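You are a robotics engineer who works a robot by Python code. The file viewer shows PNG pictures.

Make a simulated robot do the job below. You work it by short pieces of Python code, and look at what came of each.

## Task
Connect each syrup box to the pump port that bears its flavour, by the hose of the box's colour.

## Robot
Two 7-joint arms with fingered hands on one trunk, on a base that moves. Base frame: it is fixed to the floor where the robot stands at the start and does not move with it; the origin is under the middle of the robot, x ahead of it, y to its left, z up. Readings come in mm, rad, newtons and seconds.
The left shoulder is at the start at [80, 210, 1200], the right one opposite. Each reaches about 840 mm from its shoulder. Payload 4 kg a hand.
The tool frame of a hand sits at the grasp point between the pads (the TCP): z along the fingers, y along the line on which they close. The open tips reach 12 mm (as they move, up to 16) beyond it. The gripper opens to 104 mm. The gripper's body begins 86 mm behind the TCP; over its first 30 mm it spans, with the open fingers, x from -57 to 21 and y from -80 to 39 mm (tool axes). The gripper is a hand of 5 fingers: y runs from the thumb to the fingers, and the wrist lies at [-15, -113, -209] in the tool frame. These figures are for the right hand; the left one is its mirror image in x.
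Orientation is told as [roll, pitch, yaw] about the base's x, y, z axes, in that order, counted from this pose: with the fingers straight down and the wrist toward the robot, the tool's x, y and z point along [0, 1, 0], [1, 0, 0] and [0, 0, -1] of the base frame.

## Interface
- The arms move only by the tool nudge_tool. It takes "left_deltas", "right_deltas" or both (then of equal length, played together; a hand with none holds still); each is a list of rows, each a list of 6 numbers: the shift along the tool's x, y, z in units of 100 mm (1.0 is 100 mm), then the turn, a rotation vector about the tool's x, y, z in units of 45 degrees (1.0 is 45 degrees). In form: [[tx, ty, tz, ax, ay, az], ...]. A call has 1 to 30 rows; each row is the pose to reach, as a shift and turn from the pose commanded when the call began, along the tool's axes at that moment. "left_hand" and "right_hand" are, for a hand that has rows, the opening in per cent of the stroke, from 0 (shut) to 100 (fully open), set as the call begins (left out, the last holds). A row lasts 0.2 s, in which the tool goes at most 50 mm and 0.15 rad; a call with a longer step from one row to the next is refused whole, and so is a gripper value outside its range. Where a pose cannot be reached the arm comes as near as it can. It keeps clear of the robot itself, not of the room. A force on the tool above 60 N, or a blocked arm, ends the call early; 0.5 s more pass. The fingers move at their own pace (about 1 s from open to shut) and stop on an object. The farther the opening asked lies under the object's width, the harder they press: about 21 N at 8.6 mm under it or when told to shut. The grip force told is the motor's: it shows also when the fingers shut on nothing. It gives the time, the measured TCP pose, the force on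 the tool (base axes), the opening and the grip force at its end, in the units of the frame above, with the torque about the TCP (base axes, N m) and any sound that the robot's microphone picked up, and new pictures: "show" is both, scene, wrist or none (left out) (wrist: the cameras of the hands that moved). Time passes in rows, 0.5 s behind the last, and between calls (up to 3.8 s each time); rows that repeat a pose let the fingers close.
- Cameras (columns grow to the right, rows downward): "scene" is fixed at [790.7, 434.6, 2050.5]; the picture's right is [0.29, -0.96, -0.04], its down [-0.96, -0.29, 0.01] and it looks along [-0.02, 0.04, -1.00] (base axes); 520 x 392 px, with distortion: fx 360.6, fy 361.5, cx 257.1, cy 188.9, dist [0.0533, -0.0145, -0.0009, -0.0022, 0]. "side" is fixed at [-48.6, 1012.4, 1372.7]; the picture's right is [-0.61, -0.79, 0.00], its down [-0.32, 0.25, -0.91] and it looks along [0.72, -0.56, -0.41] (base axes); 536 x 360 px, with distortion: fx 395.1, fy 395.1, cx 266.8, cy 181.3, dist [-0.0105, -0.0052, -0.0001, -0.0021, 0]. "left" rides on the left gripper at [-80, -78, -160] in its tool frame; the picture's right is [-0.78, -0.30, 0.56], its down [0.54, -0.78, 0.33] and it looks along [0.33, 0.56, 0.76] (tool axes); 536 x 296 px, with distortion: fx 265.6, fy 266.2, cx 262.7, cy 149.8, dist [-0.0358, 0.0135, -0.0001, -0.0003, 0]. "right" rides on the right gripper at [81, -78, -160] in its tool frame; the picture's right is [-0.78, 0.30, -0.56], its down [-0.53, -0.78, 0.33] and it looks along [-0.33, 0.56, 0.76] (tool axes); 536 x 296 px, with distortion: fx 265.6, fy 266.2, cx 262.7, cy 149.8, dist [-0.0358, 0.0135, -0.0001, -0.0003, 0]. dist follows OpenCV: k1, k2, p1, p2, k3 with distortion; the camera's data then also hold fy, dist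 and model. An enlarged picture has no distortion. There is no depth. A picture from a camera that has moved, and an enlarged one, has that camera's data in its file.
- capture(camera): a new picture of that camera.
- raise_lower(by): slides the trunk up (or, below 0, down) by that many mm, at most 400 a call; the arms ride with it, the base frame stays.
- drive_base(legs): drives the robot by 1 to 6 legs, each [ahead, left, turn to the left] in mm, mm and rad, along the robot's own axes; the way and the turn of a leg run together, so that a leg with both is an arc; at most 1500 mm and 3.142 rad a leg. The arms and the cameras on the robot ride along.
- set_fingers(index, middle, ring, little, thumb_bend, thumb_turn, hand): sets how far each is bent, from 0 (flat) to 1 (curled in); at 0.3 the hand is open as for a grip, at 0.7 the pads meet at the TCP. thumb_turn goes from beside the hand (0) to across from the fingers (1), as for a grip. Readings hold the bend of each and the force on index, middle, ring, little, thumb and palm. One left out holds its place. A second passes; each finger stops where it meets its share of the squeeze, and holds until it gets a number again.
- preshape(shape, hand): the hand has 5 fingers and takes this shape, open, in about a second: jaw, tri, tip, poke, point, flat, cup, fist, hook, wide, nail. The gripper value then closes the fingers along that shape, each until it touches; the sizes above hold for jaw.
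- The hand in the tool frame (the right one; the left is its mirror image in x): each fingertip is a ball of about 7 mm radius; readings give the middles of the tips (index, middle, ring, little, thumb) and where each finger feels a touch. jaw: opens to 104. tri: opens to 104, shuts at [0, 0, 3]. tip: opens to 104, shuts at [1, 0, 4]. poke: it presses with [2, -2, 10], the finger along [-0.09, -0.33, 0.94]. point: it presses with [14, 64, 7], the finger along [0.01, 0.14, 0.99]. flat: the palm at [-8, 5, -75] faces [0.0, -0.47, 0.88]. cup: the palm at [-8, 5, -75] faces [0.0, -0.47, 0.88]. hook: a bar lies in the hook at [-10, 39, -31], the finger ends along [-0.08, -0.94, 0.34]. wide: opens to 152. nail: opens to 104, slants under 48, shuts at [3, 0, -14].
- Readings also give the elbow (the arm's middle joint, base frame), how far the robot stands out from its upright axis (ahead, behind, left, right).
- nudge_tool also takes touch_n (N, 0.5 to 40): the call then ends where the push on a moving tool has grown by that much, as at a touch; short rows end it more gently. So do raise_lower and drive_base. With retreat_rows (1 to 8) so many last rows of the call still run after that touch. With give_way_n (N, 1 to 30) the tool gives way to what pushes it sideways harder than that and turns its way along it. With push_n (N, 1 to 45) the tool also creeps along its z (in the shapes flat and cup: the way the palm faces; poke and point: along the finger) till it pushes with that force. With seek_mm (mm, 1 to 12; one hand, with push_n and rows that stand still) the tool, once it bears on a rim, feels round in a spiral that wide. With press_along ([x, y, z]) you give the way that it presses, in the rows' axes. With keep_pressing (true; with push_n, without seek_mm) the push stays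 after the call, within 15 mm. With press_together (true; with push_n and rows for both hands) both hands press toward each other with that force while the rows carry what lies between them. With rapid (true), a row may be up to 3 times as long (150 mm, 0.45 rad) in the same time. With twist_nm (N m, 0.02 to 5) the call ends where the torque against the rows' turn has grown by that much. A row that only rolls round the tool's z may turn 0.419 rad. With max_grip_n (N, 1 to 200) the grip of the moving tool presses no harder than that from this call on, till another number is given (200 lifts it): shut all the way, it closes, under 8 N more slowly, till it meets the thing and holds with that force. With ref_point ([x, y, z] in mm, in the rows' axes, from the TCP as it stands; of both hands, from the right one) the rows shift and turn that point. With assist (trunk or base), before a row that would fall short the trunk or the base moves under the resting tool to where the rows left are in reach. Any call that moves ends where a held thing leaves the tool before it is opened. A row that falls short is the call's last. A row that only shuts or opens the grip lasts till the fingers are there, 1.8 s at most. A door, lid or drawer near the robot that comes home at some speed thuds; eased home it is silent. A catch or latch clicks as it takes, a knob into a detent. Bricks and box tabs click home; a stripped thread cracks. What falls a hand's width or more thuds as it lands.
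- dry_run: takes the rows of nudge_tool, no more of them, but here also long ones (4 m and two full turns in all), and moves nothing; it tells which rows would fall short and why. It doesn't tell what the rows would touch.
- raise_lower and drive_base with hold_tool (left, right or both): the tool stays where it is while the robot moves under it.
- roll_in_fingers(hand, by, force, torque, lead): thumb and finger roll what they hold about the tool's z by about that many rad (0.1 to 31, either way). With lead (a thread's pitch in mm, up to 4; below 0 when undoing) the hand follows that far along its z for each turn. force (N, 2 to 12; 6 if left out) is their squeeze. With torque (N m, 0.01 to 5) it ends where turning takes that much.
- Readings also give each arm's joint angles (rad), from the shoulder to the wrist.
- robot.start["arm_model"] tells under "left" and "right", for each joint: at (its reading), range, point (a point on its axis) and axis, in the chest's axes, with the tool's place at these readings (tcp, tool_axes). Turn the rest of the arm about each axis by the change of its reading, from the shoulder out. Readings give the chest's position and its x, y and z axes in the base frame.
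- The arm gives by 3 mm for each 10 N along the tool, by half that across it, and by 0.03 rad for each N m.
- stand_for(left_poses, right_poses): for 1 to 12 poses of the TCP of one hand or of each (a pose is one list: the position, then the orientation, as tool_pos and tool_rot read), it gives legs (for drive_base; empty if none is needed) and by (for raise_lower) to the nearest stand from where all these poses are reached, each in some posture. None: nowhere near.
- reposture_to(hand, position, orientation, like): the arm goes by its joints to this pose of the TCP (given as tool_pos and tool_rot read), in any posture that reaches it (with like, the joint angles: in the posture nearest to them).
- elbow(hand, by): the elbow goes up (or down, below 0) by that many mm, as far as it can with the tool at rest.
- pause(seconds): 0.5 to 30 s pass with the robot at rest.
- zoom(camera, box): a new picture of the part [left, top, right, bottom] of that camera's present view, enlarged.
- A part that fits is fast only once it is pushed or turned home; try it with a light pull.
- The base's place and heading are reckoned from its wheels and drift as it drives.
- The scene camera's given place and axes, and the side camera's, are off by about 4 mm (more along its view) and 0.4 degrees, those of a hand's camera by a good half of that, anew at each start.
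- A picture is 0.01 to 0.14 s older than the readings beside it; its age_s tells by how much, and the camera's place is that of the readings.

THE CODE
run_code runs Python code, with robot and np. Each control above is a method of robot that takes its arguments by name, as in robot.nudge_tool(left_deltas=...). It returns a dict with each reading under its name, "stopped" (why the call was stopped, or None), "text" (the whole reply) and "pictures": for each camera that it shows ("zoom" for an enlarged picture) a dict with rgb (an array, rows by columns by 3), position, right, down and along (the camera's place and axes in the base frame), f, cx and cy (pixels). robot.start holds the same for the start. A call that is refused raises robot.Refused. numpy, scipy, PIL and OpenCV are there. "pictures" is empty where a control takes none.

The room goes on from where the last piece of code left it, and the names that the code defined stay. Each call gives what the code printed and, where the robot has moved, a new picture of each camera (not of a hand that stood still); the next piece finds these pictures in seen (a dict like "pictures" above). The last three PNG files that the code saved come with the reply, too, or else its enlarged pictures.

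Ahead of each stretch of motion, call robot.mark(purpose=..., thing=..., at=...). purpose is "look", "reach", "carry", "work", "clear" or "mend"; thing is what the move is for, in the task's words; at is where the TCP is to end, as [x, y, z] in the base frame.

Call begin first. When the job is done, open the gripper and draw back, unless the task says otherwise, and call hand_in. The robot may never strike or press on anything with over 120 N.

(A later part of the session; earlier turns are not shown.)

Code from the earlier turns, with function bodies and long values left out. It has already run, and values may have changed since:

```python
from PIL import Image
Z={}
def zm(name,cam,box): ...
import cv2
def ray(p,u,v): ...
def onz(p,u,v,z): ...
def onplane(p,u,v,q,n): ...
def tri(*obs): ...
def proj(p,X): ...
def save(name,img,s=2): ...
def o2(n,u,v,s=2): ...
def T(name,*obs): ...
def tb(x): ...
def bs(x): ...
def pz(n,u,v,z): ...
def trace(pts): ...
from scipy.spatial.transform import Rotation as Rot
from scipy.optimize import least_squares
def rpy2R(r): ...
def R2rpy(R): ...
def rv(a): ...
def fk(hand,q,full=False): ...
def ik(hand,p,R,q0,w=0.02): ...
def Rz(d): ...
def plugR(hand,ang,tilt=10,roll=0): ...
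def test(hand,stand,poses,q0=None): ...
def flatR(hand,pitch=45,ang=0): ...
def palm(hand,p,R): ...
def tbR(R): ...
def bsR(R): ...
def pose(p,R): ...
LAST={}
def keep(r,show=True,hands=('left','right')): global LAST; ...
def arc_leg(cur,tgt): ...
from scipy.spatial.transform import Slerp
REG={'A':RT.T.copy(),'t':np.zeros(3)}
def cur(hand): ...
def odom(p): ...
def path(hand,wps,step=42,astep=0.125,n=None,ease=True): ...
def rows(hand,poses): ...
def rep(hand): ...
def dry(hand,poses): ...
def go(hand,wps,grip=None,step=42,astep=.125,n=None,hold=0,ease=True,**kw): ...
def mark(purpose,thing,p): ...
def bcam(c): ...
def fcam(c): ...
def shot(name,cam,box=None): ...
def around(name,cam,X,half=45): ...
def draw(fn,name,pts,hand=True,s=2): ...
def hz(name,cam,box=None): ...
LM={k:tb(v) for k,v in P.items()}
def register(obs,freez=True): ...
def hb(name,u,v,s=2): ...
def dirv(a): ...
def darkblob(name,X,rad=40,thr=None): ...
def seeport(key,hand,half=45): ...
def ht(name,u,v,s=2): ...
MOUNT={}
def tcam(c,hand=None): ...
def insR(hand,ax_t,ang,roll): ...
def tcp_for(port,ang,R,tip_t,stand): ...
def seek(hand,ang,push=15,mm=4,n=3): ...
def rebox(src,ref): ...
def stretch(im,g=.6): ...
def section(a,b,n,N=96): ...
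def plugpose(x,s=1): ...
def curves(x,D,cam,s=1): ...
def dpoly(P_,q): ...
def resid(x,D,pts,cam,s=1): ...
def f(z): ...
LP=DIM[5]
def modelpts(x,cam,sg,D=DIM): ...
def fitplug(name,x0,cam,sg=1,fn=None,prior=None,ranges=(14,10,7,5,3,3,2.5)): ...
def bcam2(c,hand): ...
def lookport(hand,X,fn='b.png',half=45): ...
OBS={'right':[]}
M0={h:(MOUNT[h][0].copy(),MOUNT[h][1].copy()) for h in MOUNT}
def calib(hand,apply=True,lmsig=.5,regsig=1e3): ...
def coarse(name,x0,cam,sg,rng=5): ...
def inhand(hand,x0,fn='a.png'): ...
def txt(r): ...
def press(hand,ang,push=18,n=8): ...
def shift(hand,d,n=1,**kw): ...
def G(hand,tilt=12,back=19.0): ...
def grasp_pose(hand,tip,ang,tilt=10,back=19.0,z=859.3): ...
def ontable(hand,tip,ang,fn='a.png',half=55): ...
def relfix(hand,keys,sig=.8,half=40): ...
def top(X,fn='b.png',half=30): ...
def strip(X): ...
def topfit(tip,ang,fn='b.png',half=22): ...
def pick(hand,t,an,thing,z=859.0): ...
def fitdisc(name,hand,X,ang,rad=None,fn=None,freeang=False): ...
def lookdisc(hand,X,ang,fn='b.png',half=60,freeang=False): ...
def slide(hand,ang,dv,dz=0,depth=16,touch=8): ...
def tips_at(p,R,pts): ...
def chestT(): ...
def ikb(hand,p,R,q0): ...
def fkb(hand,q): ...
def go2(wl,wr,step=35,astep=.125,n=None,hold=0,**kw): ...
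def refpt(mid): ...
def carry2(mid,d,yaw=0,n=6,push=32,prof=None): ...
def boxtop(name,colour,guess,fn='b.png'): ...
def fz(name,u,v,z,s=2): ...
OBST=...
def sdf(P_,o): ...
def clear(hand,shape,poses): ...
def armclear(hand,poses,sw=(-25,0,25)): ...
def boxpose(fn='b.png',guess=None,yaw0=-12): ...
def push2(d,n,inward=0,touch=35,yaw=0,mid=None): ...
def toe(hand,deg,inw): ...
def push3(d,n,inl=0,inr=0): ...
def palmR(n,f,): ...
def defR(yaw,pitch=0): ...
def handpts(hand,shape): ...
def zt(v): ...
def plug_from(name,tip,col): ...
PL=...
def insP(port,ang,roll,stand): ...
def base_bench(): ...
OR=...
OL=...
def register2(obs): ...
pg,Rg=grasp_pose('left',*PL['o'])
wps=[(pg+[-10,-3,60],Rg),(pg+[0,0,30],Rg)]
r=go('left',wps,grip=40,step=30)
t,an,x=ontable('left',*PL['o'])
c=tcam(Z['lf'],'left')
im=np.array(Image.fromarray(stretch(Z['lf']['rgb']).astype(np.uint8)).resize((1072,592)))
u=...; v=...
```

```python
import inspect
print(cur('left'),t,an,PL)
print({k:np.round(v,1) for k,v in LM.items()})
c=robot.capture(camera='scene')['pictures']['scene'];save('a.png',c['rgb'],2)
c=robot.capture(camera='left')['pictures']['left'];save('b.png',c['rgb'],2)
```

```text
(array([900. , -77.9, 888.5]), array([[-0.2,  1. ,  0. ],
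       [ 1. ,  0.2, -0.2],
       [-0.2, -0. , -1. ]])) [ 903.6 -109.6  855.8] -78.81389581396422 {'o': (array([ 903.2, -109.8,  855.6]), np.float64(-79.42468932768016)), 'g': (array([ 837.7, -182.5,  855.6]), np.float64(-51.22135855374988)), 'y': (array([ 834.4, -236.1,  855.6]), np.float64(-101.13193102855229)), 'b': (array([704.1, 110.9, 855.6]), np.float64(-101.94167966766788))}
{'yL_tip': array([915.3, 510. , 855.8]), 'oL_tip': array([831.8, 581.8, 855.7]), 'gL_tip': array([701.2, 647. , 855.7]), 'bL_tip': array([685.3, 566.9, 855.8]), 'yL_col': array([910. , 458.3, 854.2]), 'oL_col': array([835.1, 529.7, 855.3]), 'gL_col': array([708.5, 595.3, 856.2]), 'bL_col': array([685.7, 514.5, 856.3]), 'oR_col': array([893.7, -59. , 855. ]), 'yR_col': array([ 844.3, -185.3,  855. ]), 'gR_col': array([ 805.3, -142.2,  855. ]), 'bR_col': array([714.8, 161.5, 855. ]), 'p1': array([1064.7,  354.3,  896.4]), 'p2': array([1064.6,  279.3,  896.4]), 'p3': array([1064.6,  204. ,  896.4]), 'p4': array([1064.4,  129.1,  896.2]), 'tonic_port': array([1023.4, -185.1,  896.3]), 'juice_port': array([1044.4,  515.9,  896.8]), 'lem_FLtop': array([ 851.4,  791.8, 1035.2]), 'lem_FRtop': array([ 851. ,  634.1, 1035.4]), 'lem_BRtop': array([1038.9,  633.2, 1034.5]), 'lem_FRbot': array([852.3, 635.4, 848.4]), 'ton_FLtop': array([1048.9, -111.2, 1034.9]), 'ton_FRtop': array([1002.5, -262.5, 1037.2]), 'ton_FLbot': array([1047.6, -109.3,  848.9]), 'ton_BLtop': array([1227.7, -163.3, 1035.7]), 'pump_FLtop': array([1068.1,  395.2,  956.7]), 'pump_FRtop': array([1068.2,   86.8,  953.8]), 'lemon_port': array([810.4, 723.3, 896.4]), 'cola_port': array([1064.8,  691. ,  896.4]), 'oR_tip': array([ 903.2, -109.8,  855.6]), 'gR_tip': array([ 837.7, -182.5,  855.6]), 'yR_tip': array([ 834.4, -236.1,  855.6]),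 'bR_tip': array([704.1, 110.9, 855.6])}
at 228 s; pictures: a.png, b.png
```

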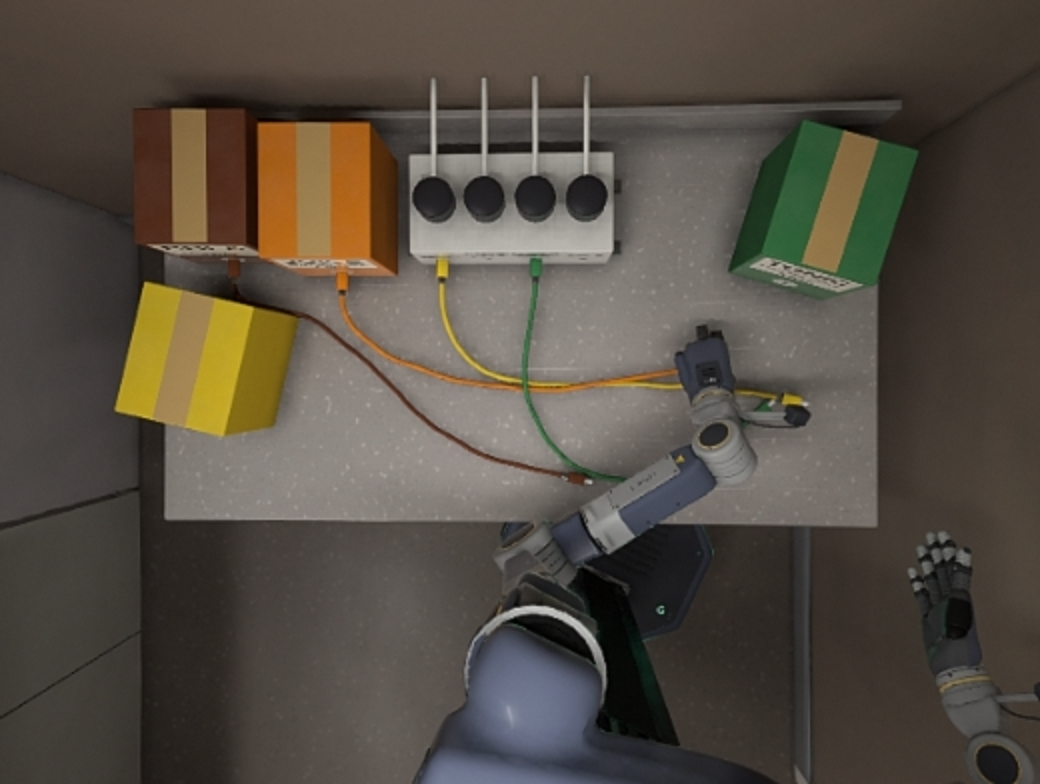

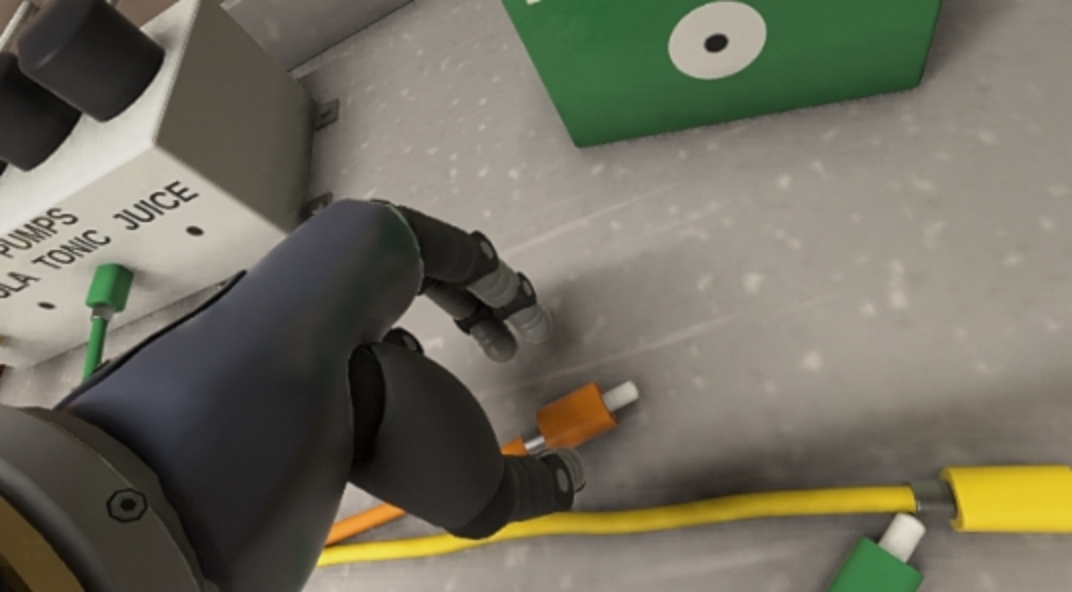

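```python
z=hz('now','left');c=bcam2(z,'left')
print(z['rgb'].shape)
for uv in [(350,556),(450,545),(600,522),(700,510),(800,500)]:
    print(onz(c,uv[0]/2,uv[1]/2,850))
pg,Rg=grasp_pose('left',t,an,z=859.5)
print([pg+Rg@np.array(x) for x in LAST['left_fingertips']] if 'left_fingertips' in LAST else [k for k in LAST if k.startswith('left')])
```

```text
(296, 536, 3)
[864.8  37.6 850. ]
[860.9 -15.5 850. ]
[857.9 -82.3 850. ]
[ 854.9 -120.1  850. ]
[ 851.5 -153.5  850. ]
[array([927.3, -80.5, 856.2]), array([925.3, -63. , 853.4]), array([884.9, -44.3, 910.4]), array([881.2, -33.7, 914.7]), array([869.7, -83.6, 856.9])]
at 228 s; pictures: none, as the robot has not moved
```

```python
def pick(hand,t,an,thing,z=859.0,grip=None):
    pg,Rg=grasp_pose(hand,t,an,z=z);mark('reach',thing,pg)
    p,R=cur(hand)
    r=go(hand,([(pg+[0,0,13],Rg)] if p[2]-z>20 else [])+[(pg,Rg)],step=12,grip=grip)
    r=keep(robot.nudge_tool(**{hand+'_deltas':[[0]*6]*2,hand+'_hand':0}));rep(hand);txt(r);print(r[hand+'_touch'])
    return inhand(hand,[*G(hand,10)[0],.175,0,.06])
xg,tip_t,ax_t=pick('left',t,an,'orange hose',z=859.6,grip=33)
print(xg,tip_t,ax_t)
```

```text
left p [897.1 -75.9 861.5] F [ 0.2 -0.2 -0.1] gap 34.1 grip 0.0 ff [0.1, 0.0, 0.1, 0.0, 0.1, 0.1] 
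  q [-0.051, 0.059, -0.513, 1.538, -0.546, -1.229, 1.347] elbow [ 612.2  204.7 1038.9]
left p [897.4 -75.3 861.2] F [0.4 0.1 0.3] gap 12.6 grip 20.7 ff [10.0, 8.1, 0.1, 0.0, 18.6, 0.0] 
  q [-0.052, 0.061, -0.513, 1.536, -0.546, -1.229, 1.351] elbow [ 614.1  204.8 1039.7]
['time: 230.7', 'stops so far: 3, the hardest at 76 N']
[[-8.0, 7.9, 3.8], [9.2, 8.3, 3.9], None, None, [-0.2, -10.5, 3.3]]
ih92 front [-18.6  -1.    7.2] pitch,yaw,roll [ 9.5 -2.2  6. ] tip [-32.3  -1.6   9.5] inliers 110 / 129
[-18.6  -1.    7.2   0.2  -0.    0.1] [-32.3  -1.6   9.5] [-1.  -0.   0.2]
at 231 s; pictures: scene, left, side, a.png
```

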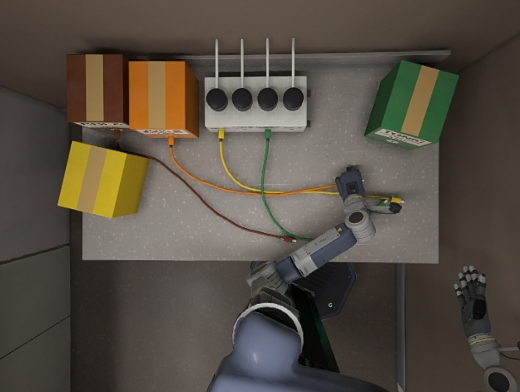

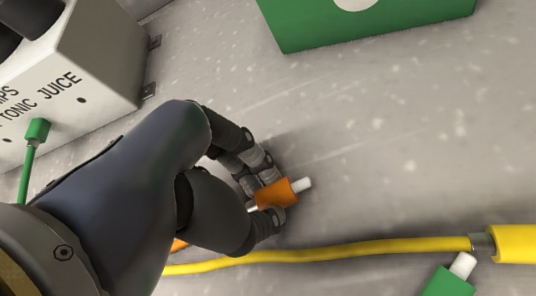

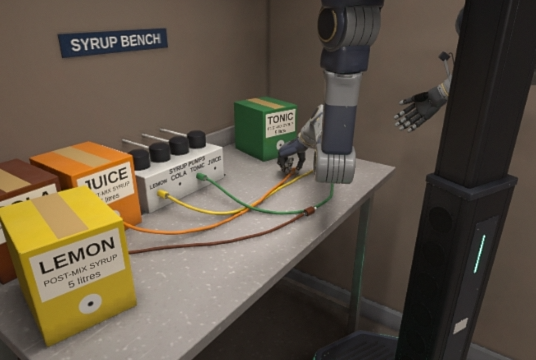

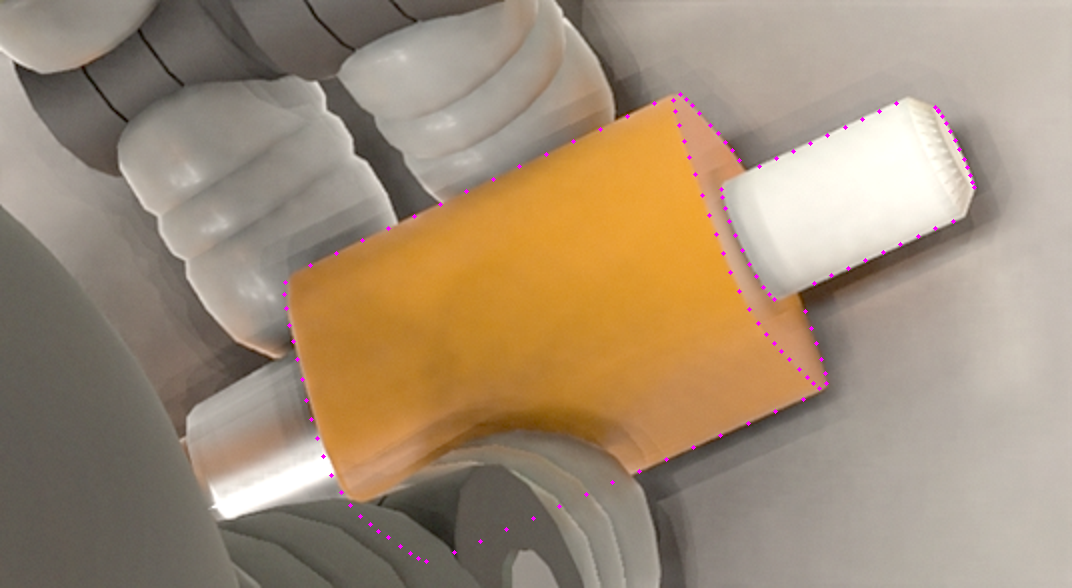

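```python
Ri=insR('left',ax_t,0,15)
port=LM['p4']
p,R=cur('left')
pe=tcp_for(port,0,Ri,tip_t,55)
Rm=Slerp([0,1],Rot.from_matrix([R,Ri]))
wps=[(p+[0,6,22],Rm(.06).as_matrix()),(np.array([925,35,900.]),Rm(.55).as_matrix()),(pe,Ri)]
ps=path('left',wps,28,.11);print(pe,len(ps));dry('left',ps);clear('left','shut',ps);armclear('left',ps)
pf=tcp_for(port,0,Ri,tip_t,-14);dry('left',ps+[(pf,Ri)]);clear('left','shut',[(pf,Ri)]);armclear('left',[(pf,Ri)])
print(OBST)
```

```text
[975.9 130.4 900. ] 16
dry: every row is in reach
left fingertips at the last pose, as now bent (base frame): [[924.0, 445.0, 897.0], [906.0, 439.0, 894.0], [884.0, 427.0, 957.0], [873.0, 423.0, 961.0], [924.0, 419.0, 903.0]]
clearance (mm,row,part) of 16 {'table': (11, 0, 13)}
arm clearance {} reach 409
dry: every row is in reach
left fingertips at the last pose, as now bent (base frame): [[990.0, 466.0, 897.0], [972.0, 460.0, 894.0], [950.0, 448.0, 957.0], [939.0, 444.0, 961.0], [990.0, 440.0, 903.0]]
clearance (mm,row,part) of 1 {'pump': (3, 0, 12), 'caps': (32, 0, 12), 'table': (38, 0, 13)}
arm clearance {} reach 465
{'lemon': [array([902.2, 701.8]), np.float64(-13.177905993225448), 94, 79, 1036], 'cola': [array([1158.5,  691. ]), 0, 94, 79, 1036], 'juice': [array([1139. ,  515.7]), 0, 94, 79, 1036], 'pump': [array([1140,  241]), 0, 76, 155, 955], 'caps': [array([1125,  241]), 0, 32, 145, 1005], 'tonic': [array([1114. , -213.5]), -17, 94, 79, 1036], 'table': [array([958, 241]), 0, 322, 586, 846.3]}
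at 231 s; pictures: scene, side
```

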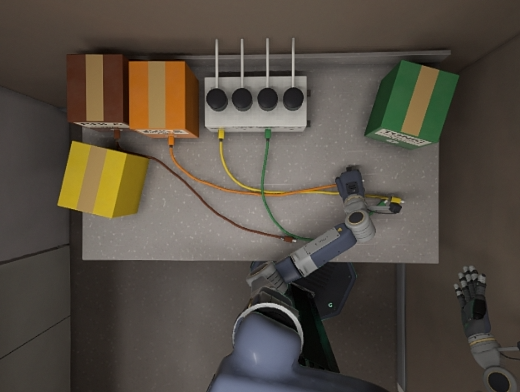

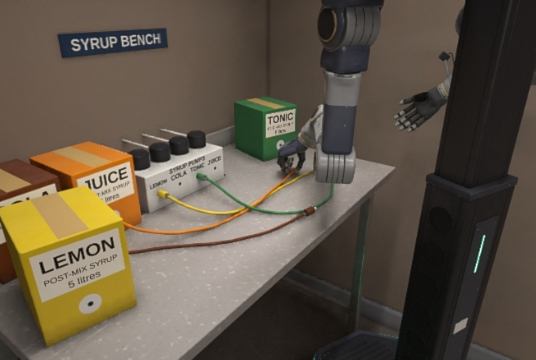

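```python
P_,rad=handpts('left','shut'); print(P_[12],rad[12],P_[12]@Ri.T+pf)
for roll in (5,15,25):
    Rr=insR('left',ax_t,0,roll);pf=tcp_for(port,0,Rr,tip_t,-14);clear('left','shut',[(pf,Rr)])
```

```text
[-9. 13.  4.] 7 [1053.9  142.7  894.2]
clearance (mm,row,part) of 1 {'pump': (3, 0, 12), 'caps': (32, 0, 12), 'table': (40, 0, 13)}
clearance (mm,row,part) of 1 {'pump': (3, 0, 12), 'caps': (32, 0, 12), 'table': (38, 0, 13)}
clearance (mm,row,part) of 1 {'pump': (3, 0, 12), 'caps': (32, 0, 12), 'table': (36, 0, 13)}
at 231 s; pictures: none, as the robot has not moved
```

```python
mark('carry','orange hose',pe)
r=go('left',wps,step=28,astep=.11);txt(r)
xg,tip_t,ax_t=inhand('left',xg)
off=relfix('left',['p4'])
```

```text
left p [975.7 130.5 898.5] F [-0.5 -0.8 -0.8] gap 12.1 grip 15.0 ff [6.7, 7.8, 0.0, 0.1, 13.6, 0.1] 
  q [0.187, 0.25, -0.15, 1.532, -0.38, -1.805, 1.983] elbow [ 661.6  183.6 1046.8]
['time: 235.0', 'stops so far: 3, the hardest at 76 N']
ih93 front [-19.4  -2.    7.1] pitch,yaw,roll [ 7.7 -5.1  5.9] tip [-33.   -3.2   8.9] inliers 106 / 129
lp94 blob 247.8 150.6 [  45   79 1110] at z: [1062.5  129.1  896.2]
reading offset [ 1.7 -0.1  0.3  0.  -0.1 -0. ] cost 4.9
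at 235 s; pictures: scene, left, side, a.png, q0.png
```

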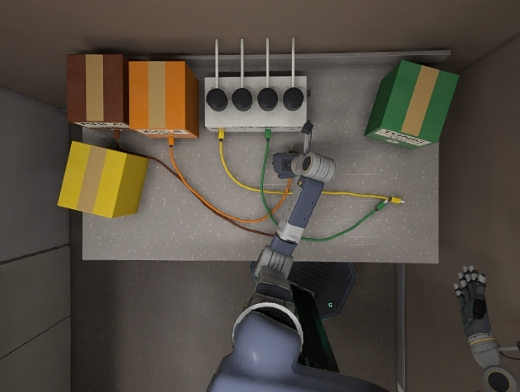

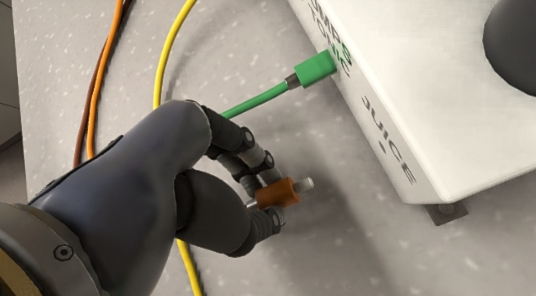

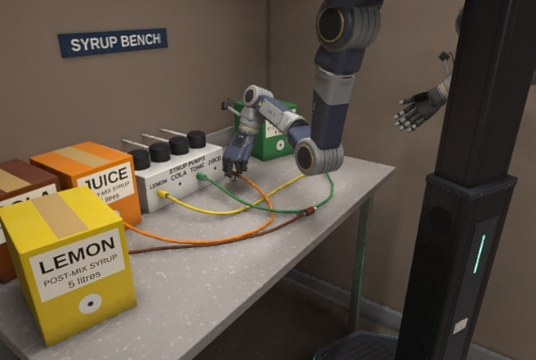

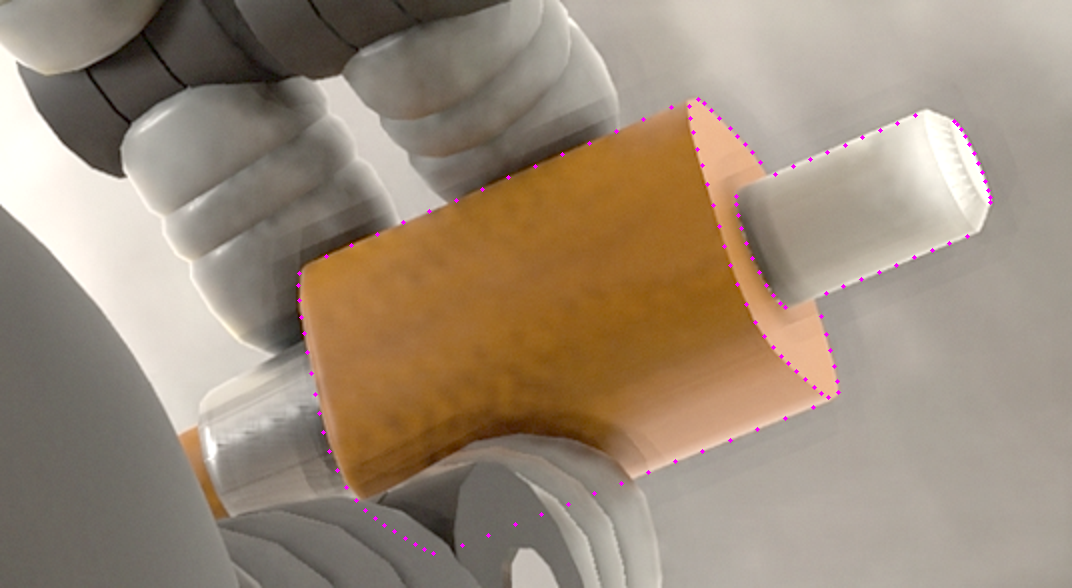

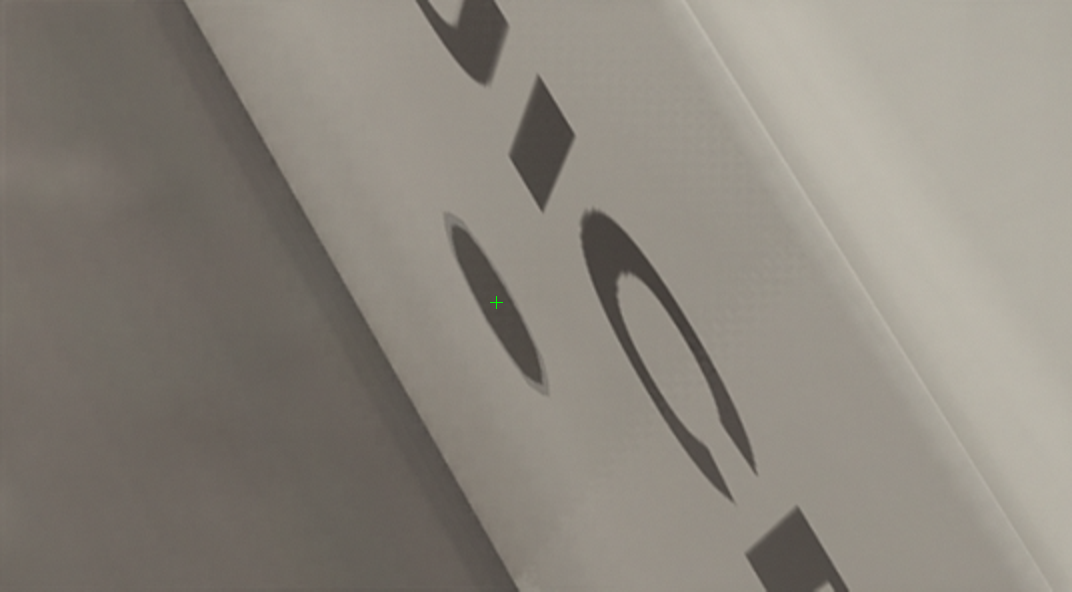

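```python
print(len(OBS['left']),[ (o[0]) for o in OBS['left']])
L=calib('left',apply=False)
print(MOUNT['left'][0]-M0['left'][0],Rot.from_matrix(MOUNT['left'][1]@M0['left'][1].T).as_rotvec()*1000)
p,R=cur('left');print('tip now',p+R@tip_t)
top(p+R@tip_t,'b.png')
```

```text
11 ['tonic_port', 'yR_tip', 'yR_col', 'gR_tip', 'gR_col', 'oR_tip', 'tonic_port', 'p4', 'p2', 'oR_tip', 'p4']
reg [-1.   1.1  0.5  1.2] mount [ 0.1 -2.4 -0.9] [ 0.4 -5.2 -2.5] cost 19.2 n 11 
 sd [4.  1.4 0.5 2.  0.7 1.  1.9 2.9 2.3 3.6]
{'gR_col': [805.2, -142.9, 855.0], 'gR_tip': [837.8, -182.4, 855.6], 'oR_tip': [903.2, -109.3, 855.5], 'p2': [1064.5, 279.4, 896.4], 'p4': [1064.5, 128.8, 896.4], 'tonic_port': [1023.5, -185.3, 896.5], 'yR_col': [844.3, -185.2, 854.9], 'yR_tip': [834.4, -235.7, 855.5]}
[ 0.7 -1.7 -2.1] [ 1.6 -4.4 -1.8]
tip now [1009.8  127.7  895.9]
at 235 s; pictures: b.png
```

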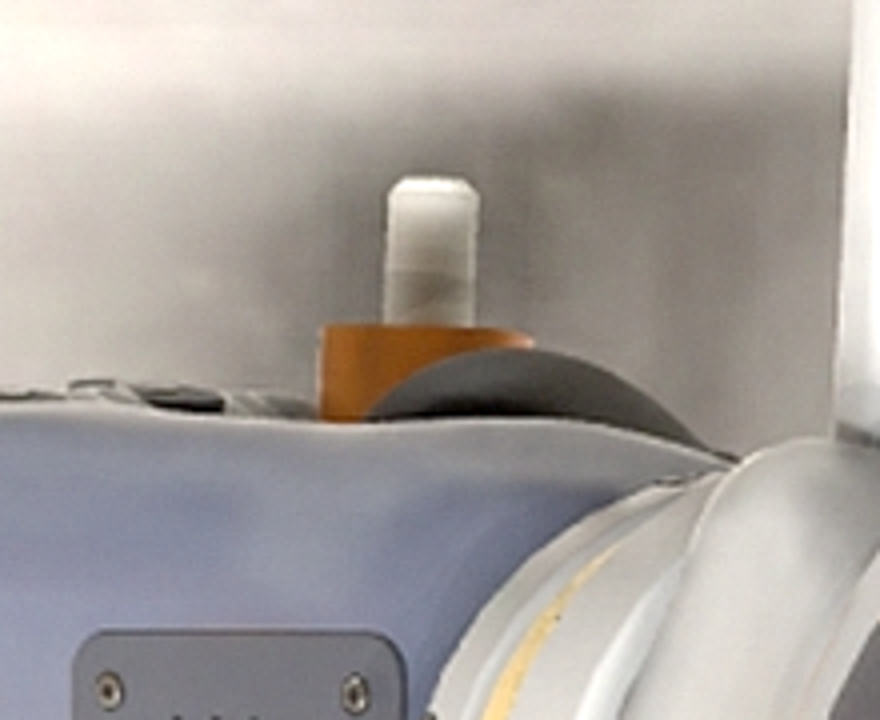

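```python
L=calib('left',apply=True)
xg,tip_t,ax_t=inhand('left',xg)
p,R=cur('left');a=R@ax_t;print('tip now',p+R@tip_t,'yaw',np.degrees(np.arctan2(a[1],a[0])),'slope',np.degrees(np.arcsin(a[2])))
off=relfix('left',['p4']);OBS['left'].pop()
top(p+R@tip_t,'b.png')
```

```text
reg [-1.   1.1  0.5  1.2] mount [ 0.1 -2.4 -0.9] [ 0.4 -5.2 -2.5] cost 19.2 n 11 
 sd [4.  1.4 0.5 2.  0.7 1.  1.9 2.9 2.3 3.6]
{'gR_col': [805.2, -142.9, 855.0], 'gR_tip': [837.8, -182.4, 855.6], 'oR_tip': [903.2, -109.3, 855.5], 'p2': [1064.5, 279.4, 896.4], 'p4': [1064.5, 128.8, 896.4], 'tonic_port': [1023.5, -185.3, 896.5], 'yR_col': [844.3, -185.2, 854.9], 'yR_tip': [834.4, -235.7, 855.5]}
ih95 front [-20.   -2.5   8.3] pitch,yaw,roll [ 7.7 -5.1  5.8] tip [-33.7  -3.7  10.1] inliers 111 / 129
tip now [1011.5  127.4  896.2] yaw -2.5104621934789884 slope 2.659910355114379
lp96 blob 254.5 141.0 [  46   81 1149] at z: [1064.3  128.9  896.2]
reading offset [ 0.1  0.2  0.   0.  -0.   0.1] cost 0.1
at 235 s; pictures: a.png, q0.png, b.png
```

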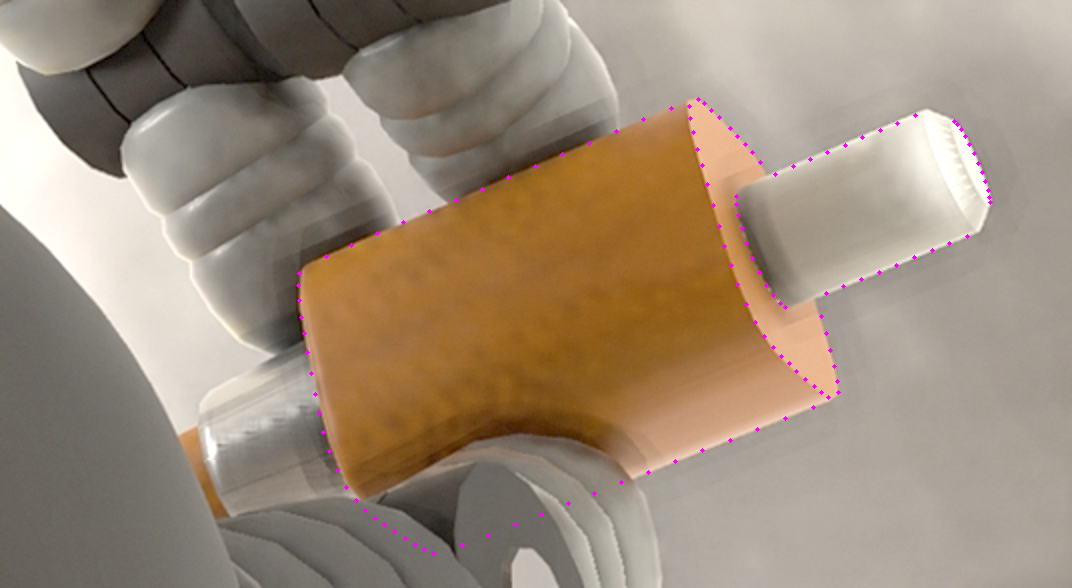

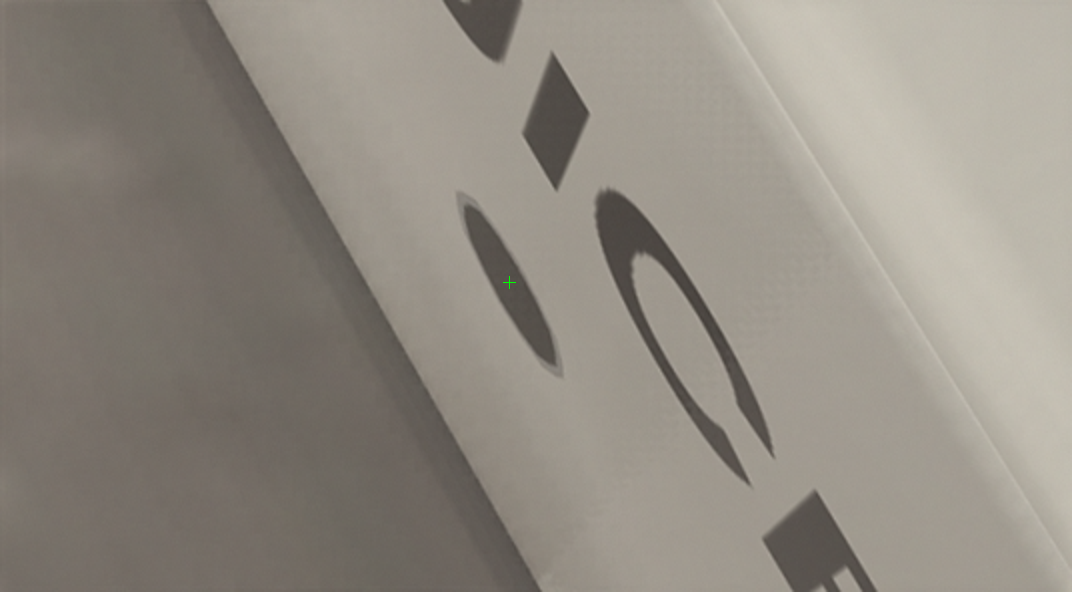

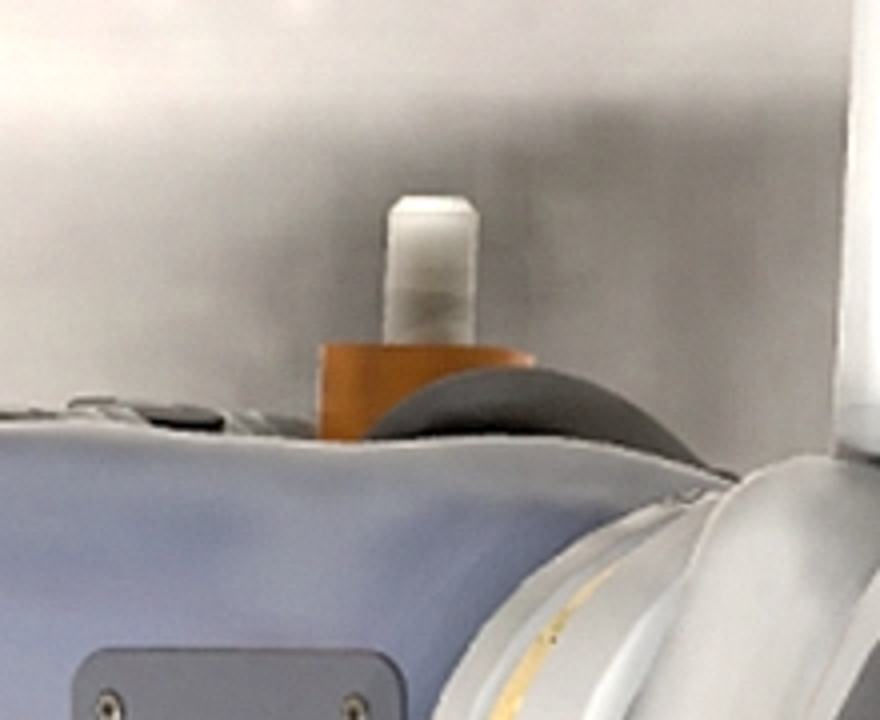

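```python
Ri=insR('left',ax_t,0,15);pe=tcp_for(port-off,0,Ri,tip_t,3.5)
mark('carry','orange hose',pe)
r=go('left',[(pe,Ri)],step=18,astep=.11);txt(r)
xg,tip_t,ax_t=inhand('left',xg)
p,R=cur('left');a=R@ax_t;print('tip now',p+R@tip_t,'yaw',np.degrees(np.arctan2(a[1],a[0])),'slope',np.degrees(np.arcsin(a[2])))
top(port,'b.png')
```

```text
left p [1024.7  130.7  902.2] F [0.7 0.3 0.1] gap 12.1 grip 14.4 ff [6.7, 7.8, 0.0, 0.1, 13.5, 0.0] 
  q [0.225, 0.442, -0.154, 1.302, -0.33, -1.812, 1.993] elbow [ 720.1  178.1 1058.7]
['time: 236.3', 'stops so far: 3, the hardest at 76 N']
ih97 front [-19.8  -2.3   8.8] pitch,yaw,roll [ 7.6 -5.4  6.2] tip [-33.4  -3.6  10.7] inliers 89 / 129
tip now [1059.4  128.7  896.5] yaw -0.13254774451578694 slope 0.029001816714902203
at 236 s; pictures: scene, left, side, a.png, b.png
```

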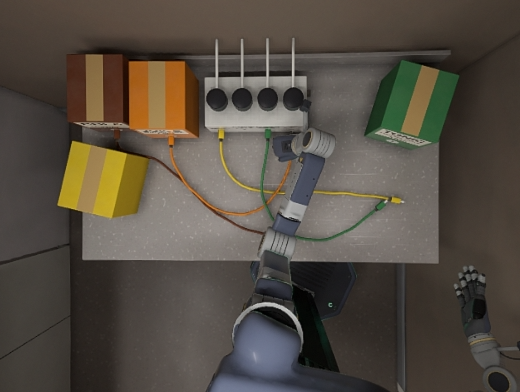

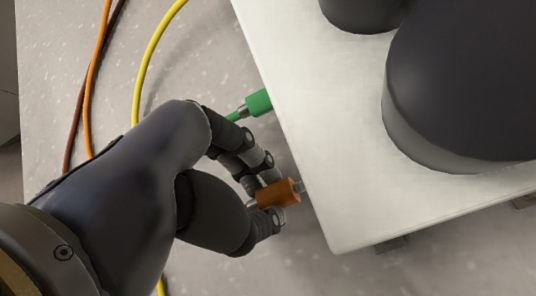

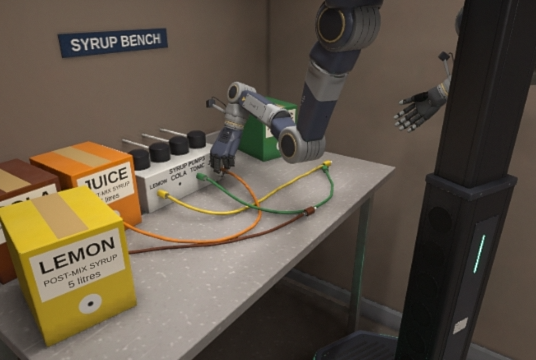

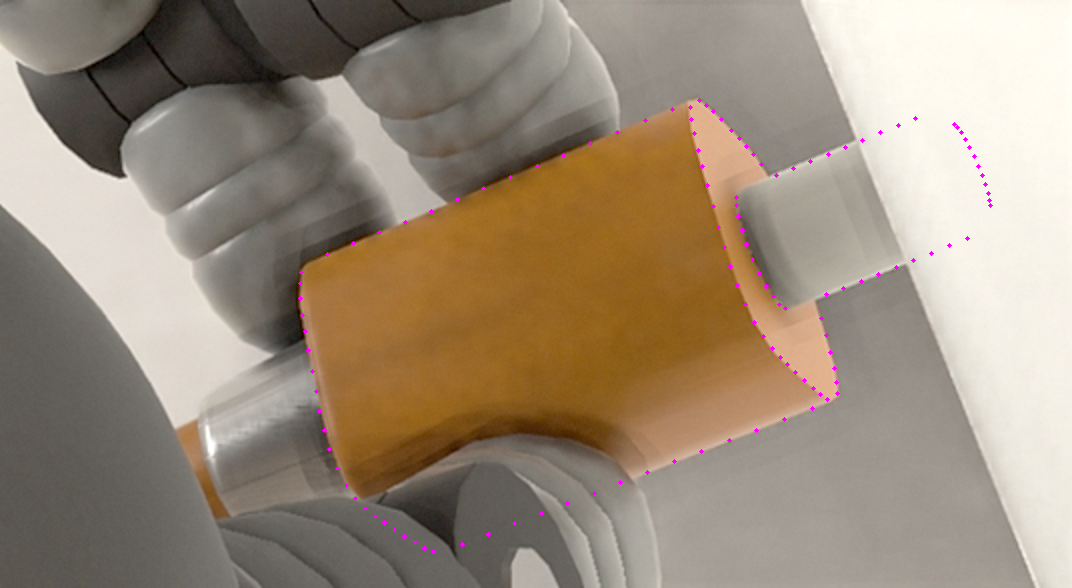

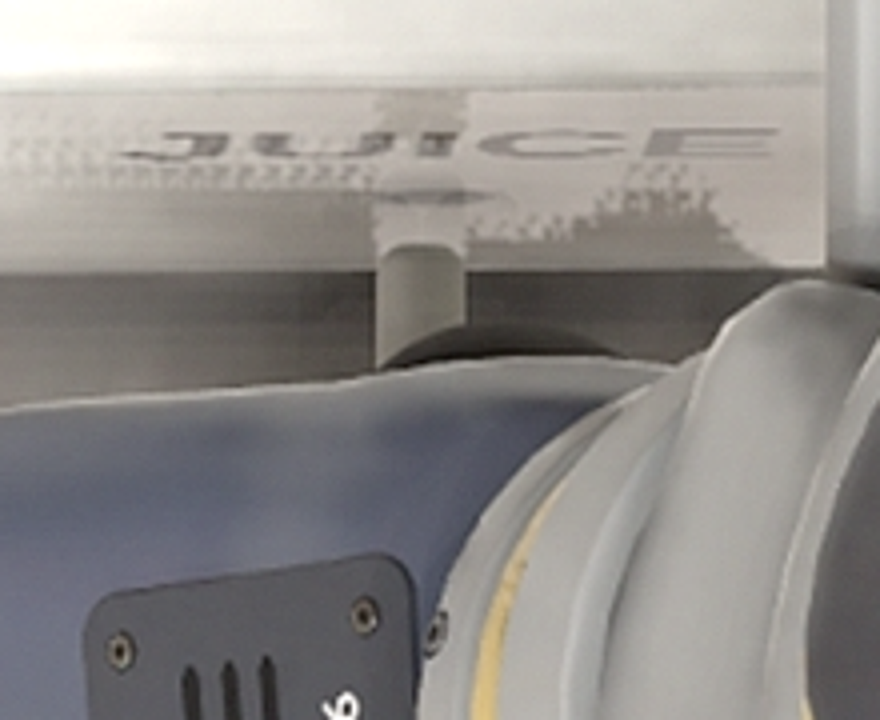

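```python
z=around('sd','side',port,20);c=fcam(z);u,v=proj(c,port);u2,v2=proj(c,p+R@tip_t);print(u,v,u2,v2,proj(c,port+[0,0,1]))
save('a.png',stretch(z['rgb'],.8),2)
```

```text
280.6422367941059 184.0037235334552 296.7351936345864 186.8718746260101 [280.4 180.2]
at 236 s; pictures: a.png
```

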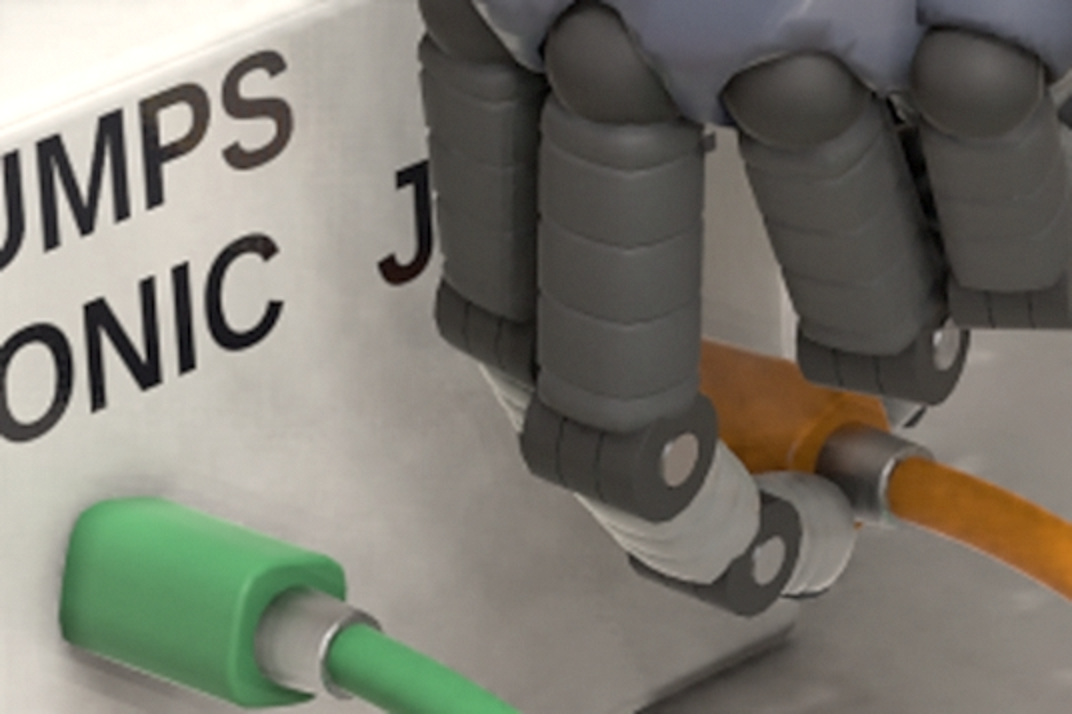

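```python
for Lc in (54,56,58):
    g_=np.array(proj(c,[1064.6+13.9-Lc,204,896.4]))*2;o_=np.array(proj(c,[1059.4-Lc,129.8,896.5]))*2
    print(Lc,g_-[350,657],o_-[908,484])
```

```text
54 [ 21.8 -12. ] [19.8 -6.6]
56 [34.7 -7.8] [32.7 -2.8]
58 [47.6 -3.7] [45.7  1. ]
at 236 s; pictures: none, as the robot has not moved
```

```python
mark('work','orange hose',cur('left')[0]+dirv(0)*19)
r=slide('left',0,-.9,-.3,depth=18)
xg2,_,_=inhand('left',xg)
```

```text
STOPPED: stopped in row 10 (left hand): the force on the tool changed by as much as was asked; the commanded pose now lies on the row's line, as far along as the tool got
left p [1037.9  128.8  901.4] F [-3.1  2.1 -0.1] gap 11.5 grip 21.0 ff [11.2, 10.7, 0.0, 0.0, 19.0, 0.1] 
  q [0.22, 0.497, -0.147, 1.223, -0.326, -1.796, 1.995] elbow [ 734.8  171.9 1071. ]
['time: 239.1', 'stops so far: 3, the hardest at 76 N', "stopped in row 10 (left hand): the force on the tool changed by as much as was asked; the commanded pose now lies on the row's line, as far along as the tool got"]
went 13.26674967316967
ih99 front [-14.6  -3.4   5.4] pitch,yaw,roll [ 8.4 -8.4  7.4] tip [-28.2  -5.4   7.4] inliers 46 / 129
at 239 s; pictures: scene, left, side, a.png
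```

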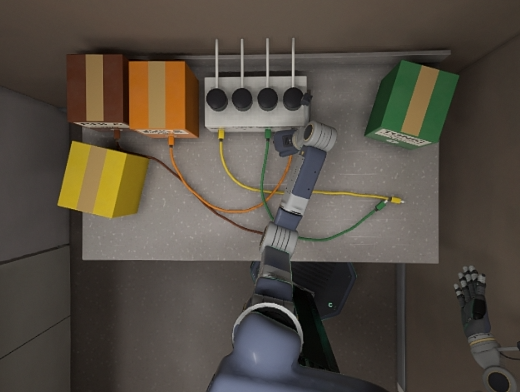

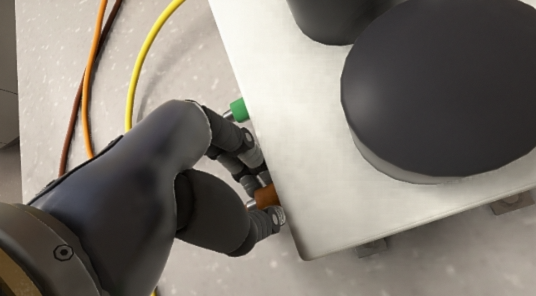

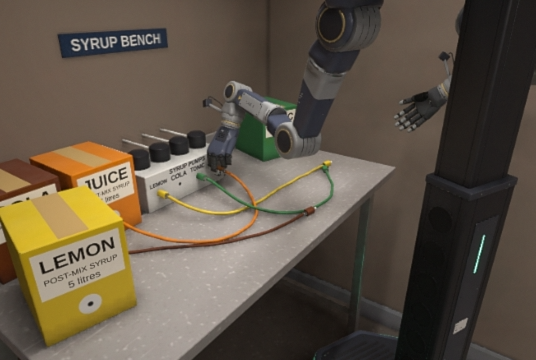

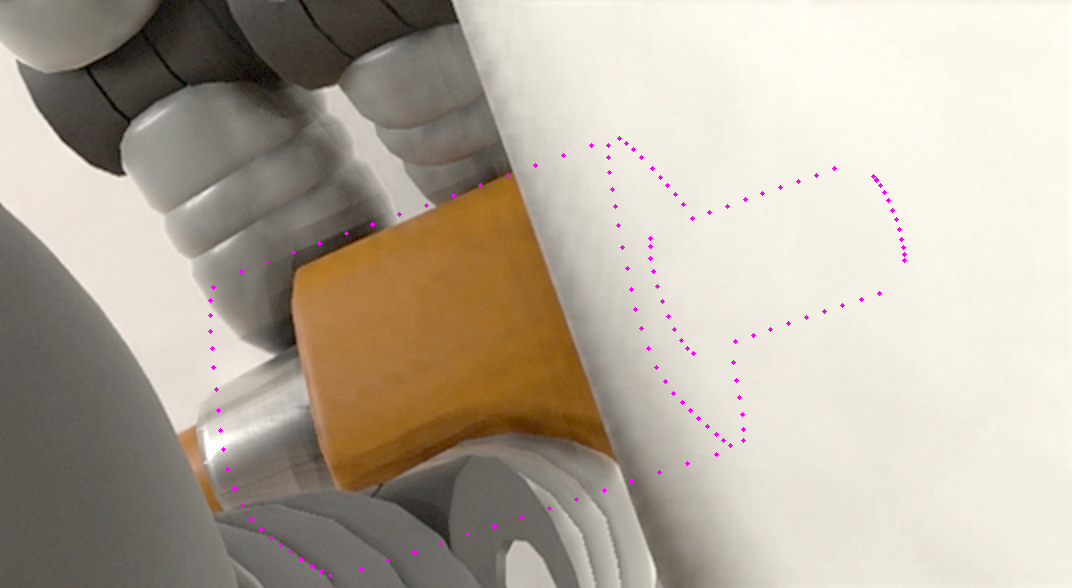

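```python
r=press('left',-7,19,9)
top(port,'b.png');z=around('sd','side',port,20);save('a.png',stretch(z['rgb'],.8),2)
```

```text
left p [1045.8  127.9  901.2] F [-14.5   3.1   2.4] gap 12.4 grip 21.1 ff [12.3, 13.0, 0.0, 0.0, 20.2, 0.0] 
  q [0.22, 0.529, -0.141, 1.173, -0.323, -1.782, 1.995] elbow [ 739.2  171.3 1072.9]
['time: 241.2', 'heard: snap', 'stops so far: 3, the hardest at 76 N']
mean F [-12.5   2.8   2.1] [[-8.7, 7.2, 3.8], [9.2, 9.2, 3.3], None, None, [1.2, -8.8, 1.4]]
at 241 s; pictures: scene, left, side, b.png, a.png
```

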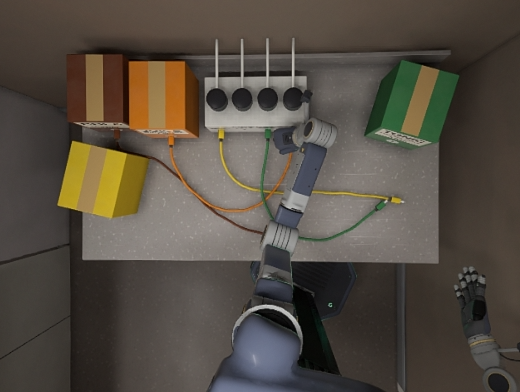

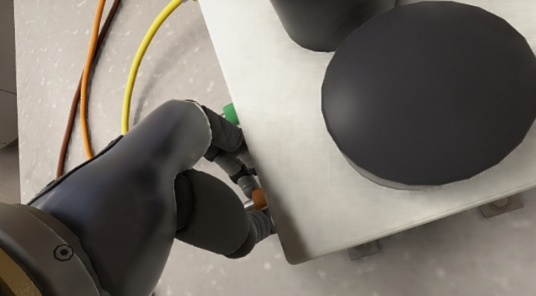

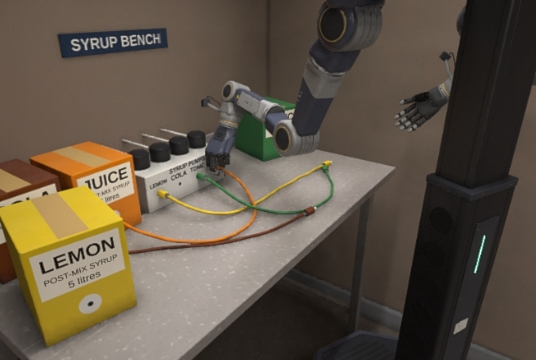

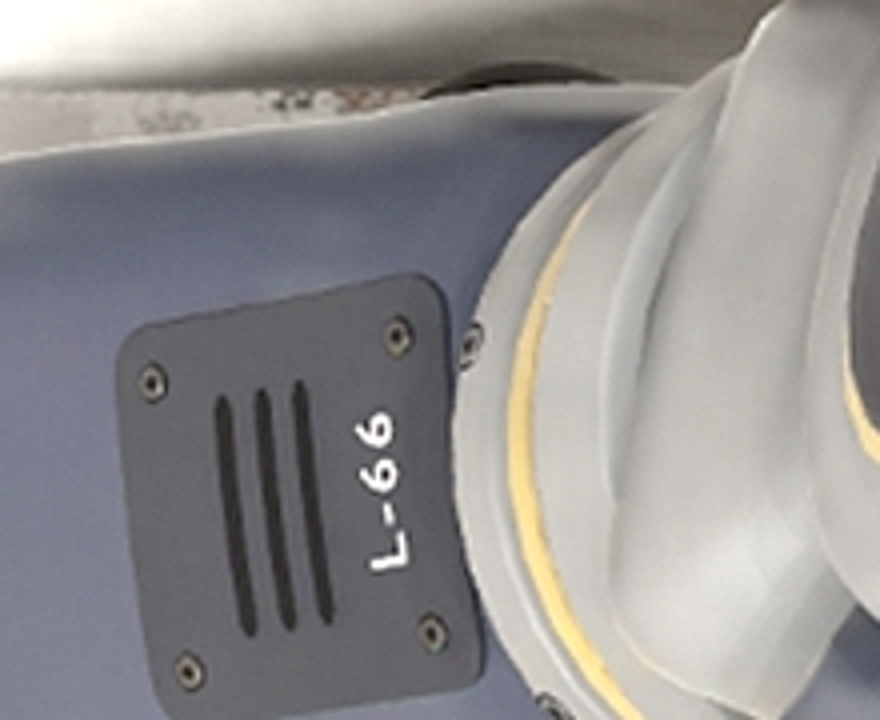

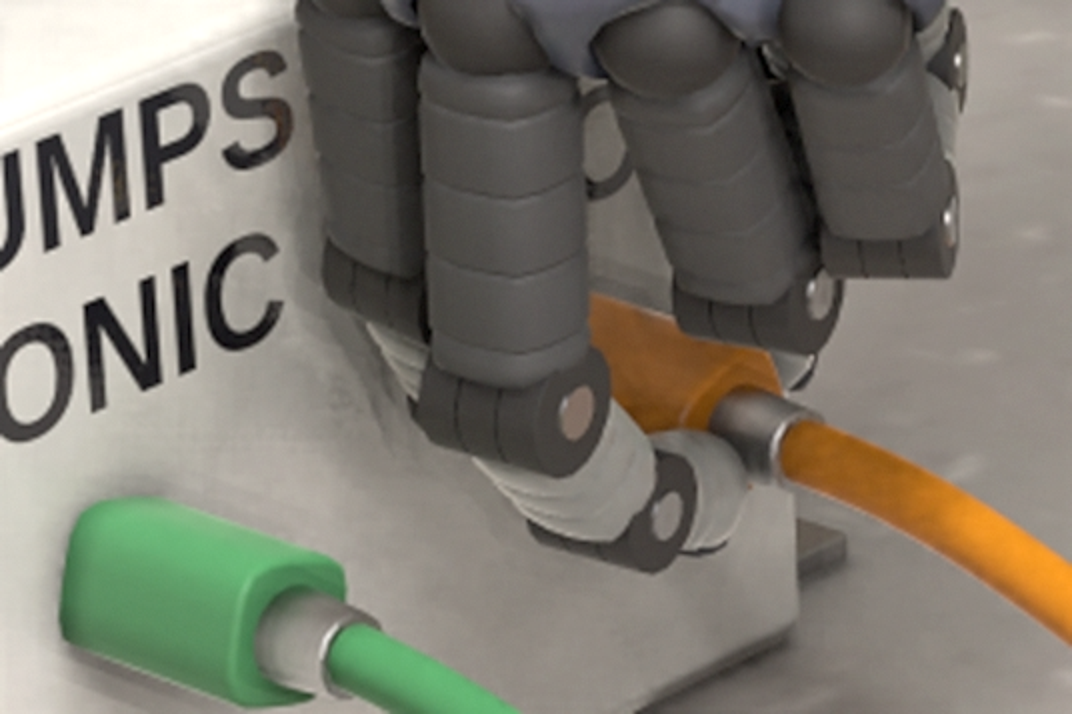

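```python
r=press('left',173,3,8)
z=around('gr','scene',PL['g'][0]+[-10,0,0],36);save('a.png',z['rgb'],2)
z=around('sd','side',port,20);save('b.png',stretch(z['rgb'],.8),2)
```

```text
left p [1039.8  127.9  903. ] F [ 3.1 -0.2  0.4] gap 10.8 grip 20.8 ff [10.8, 13.7, 0.0, 0.1, 19.6, 0.1] 
  q [0.218, 0.492, -0.143, 1.23, -0.328, -1.787, 1.993] elbow [ 730.4  170.8 1068.8]
['time: 242.9', 'stops so far: 3, the hardest at 76 N']
mean F [0.7 0.9 0.6] [[-9.1, 7.4, 4.1], [5.7, 8.3, 7.2], None, None, [-2.0, -9.2, 2.8]]
at 243 s; pictures: scene, left, side, a.png, b.png
```

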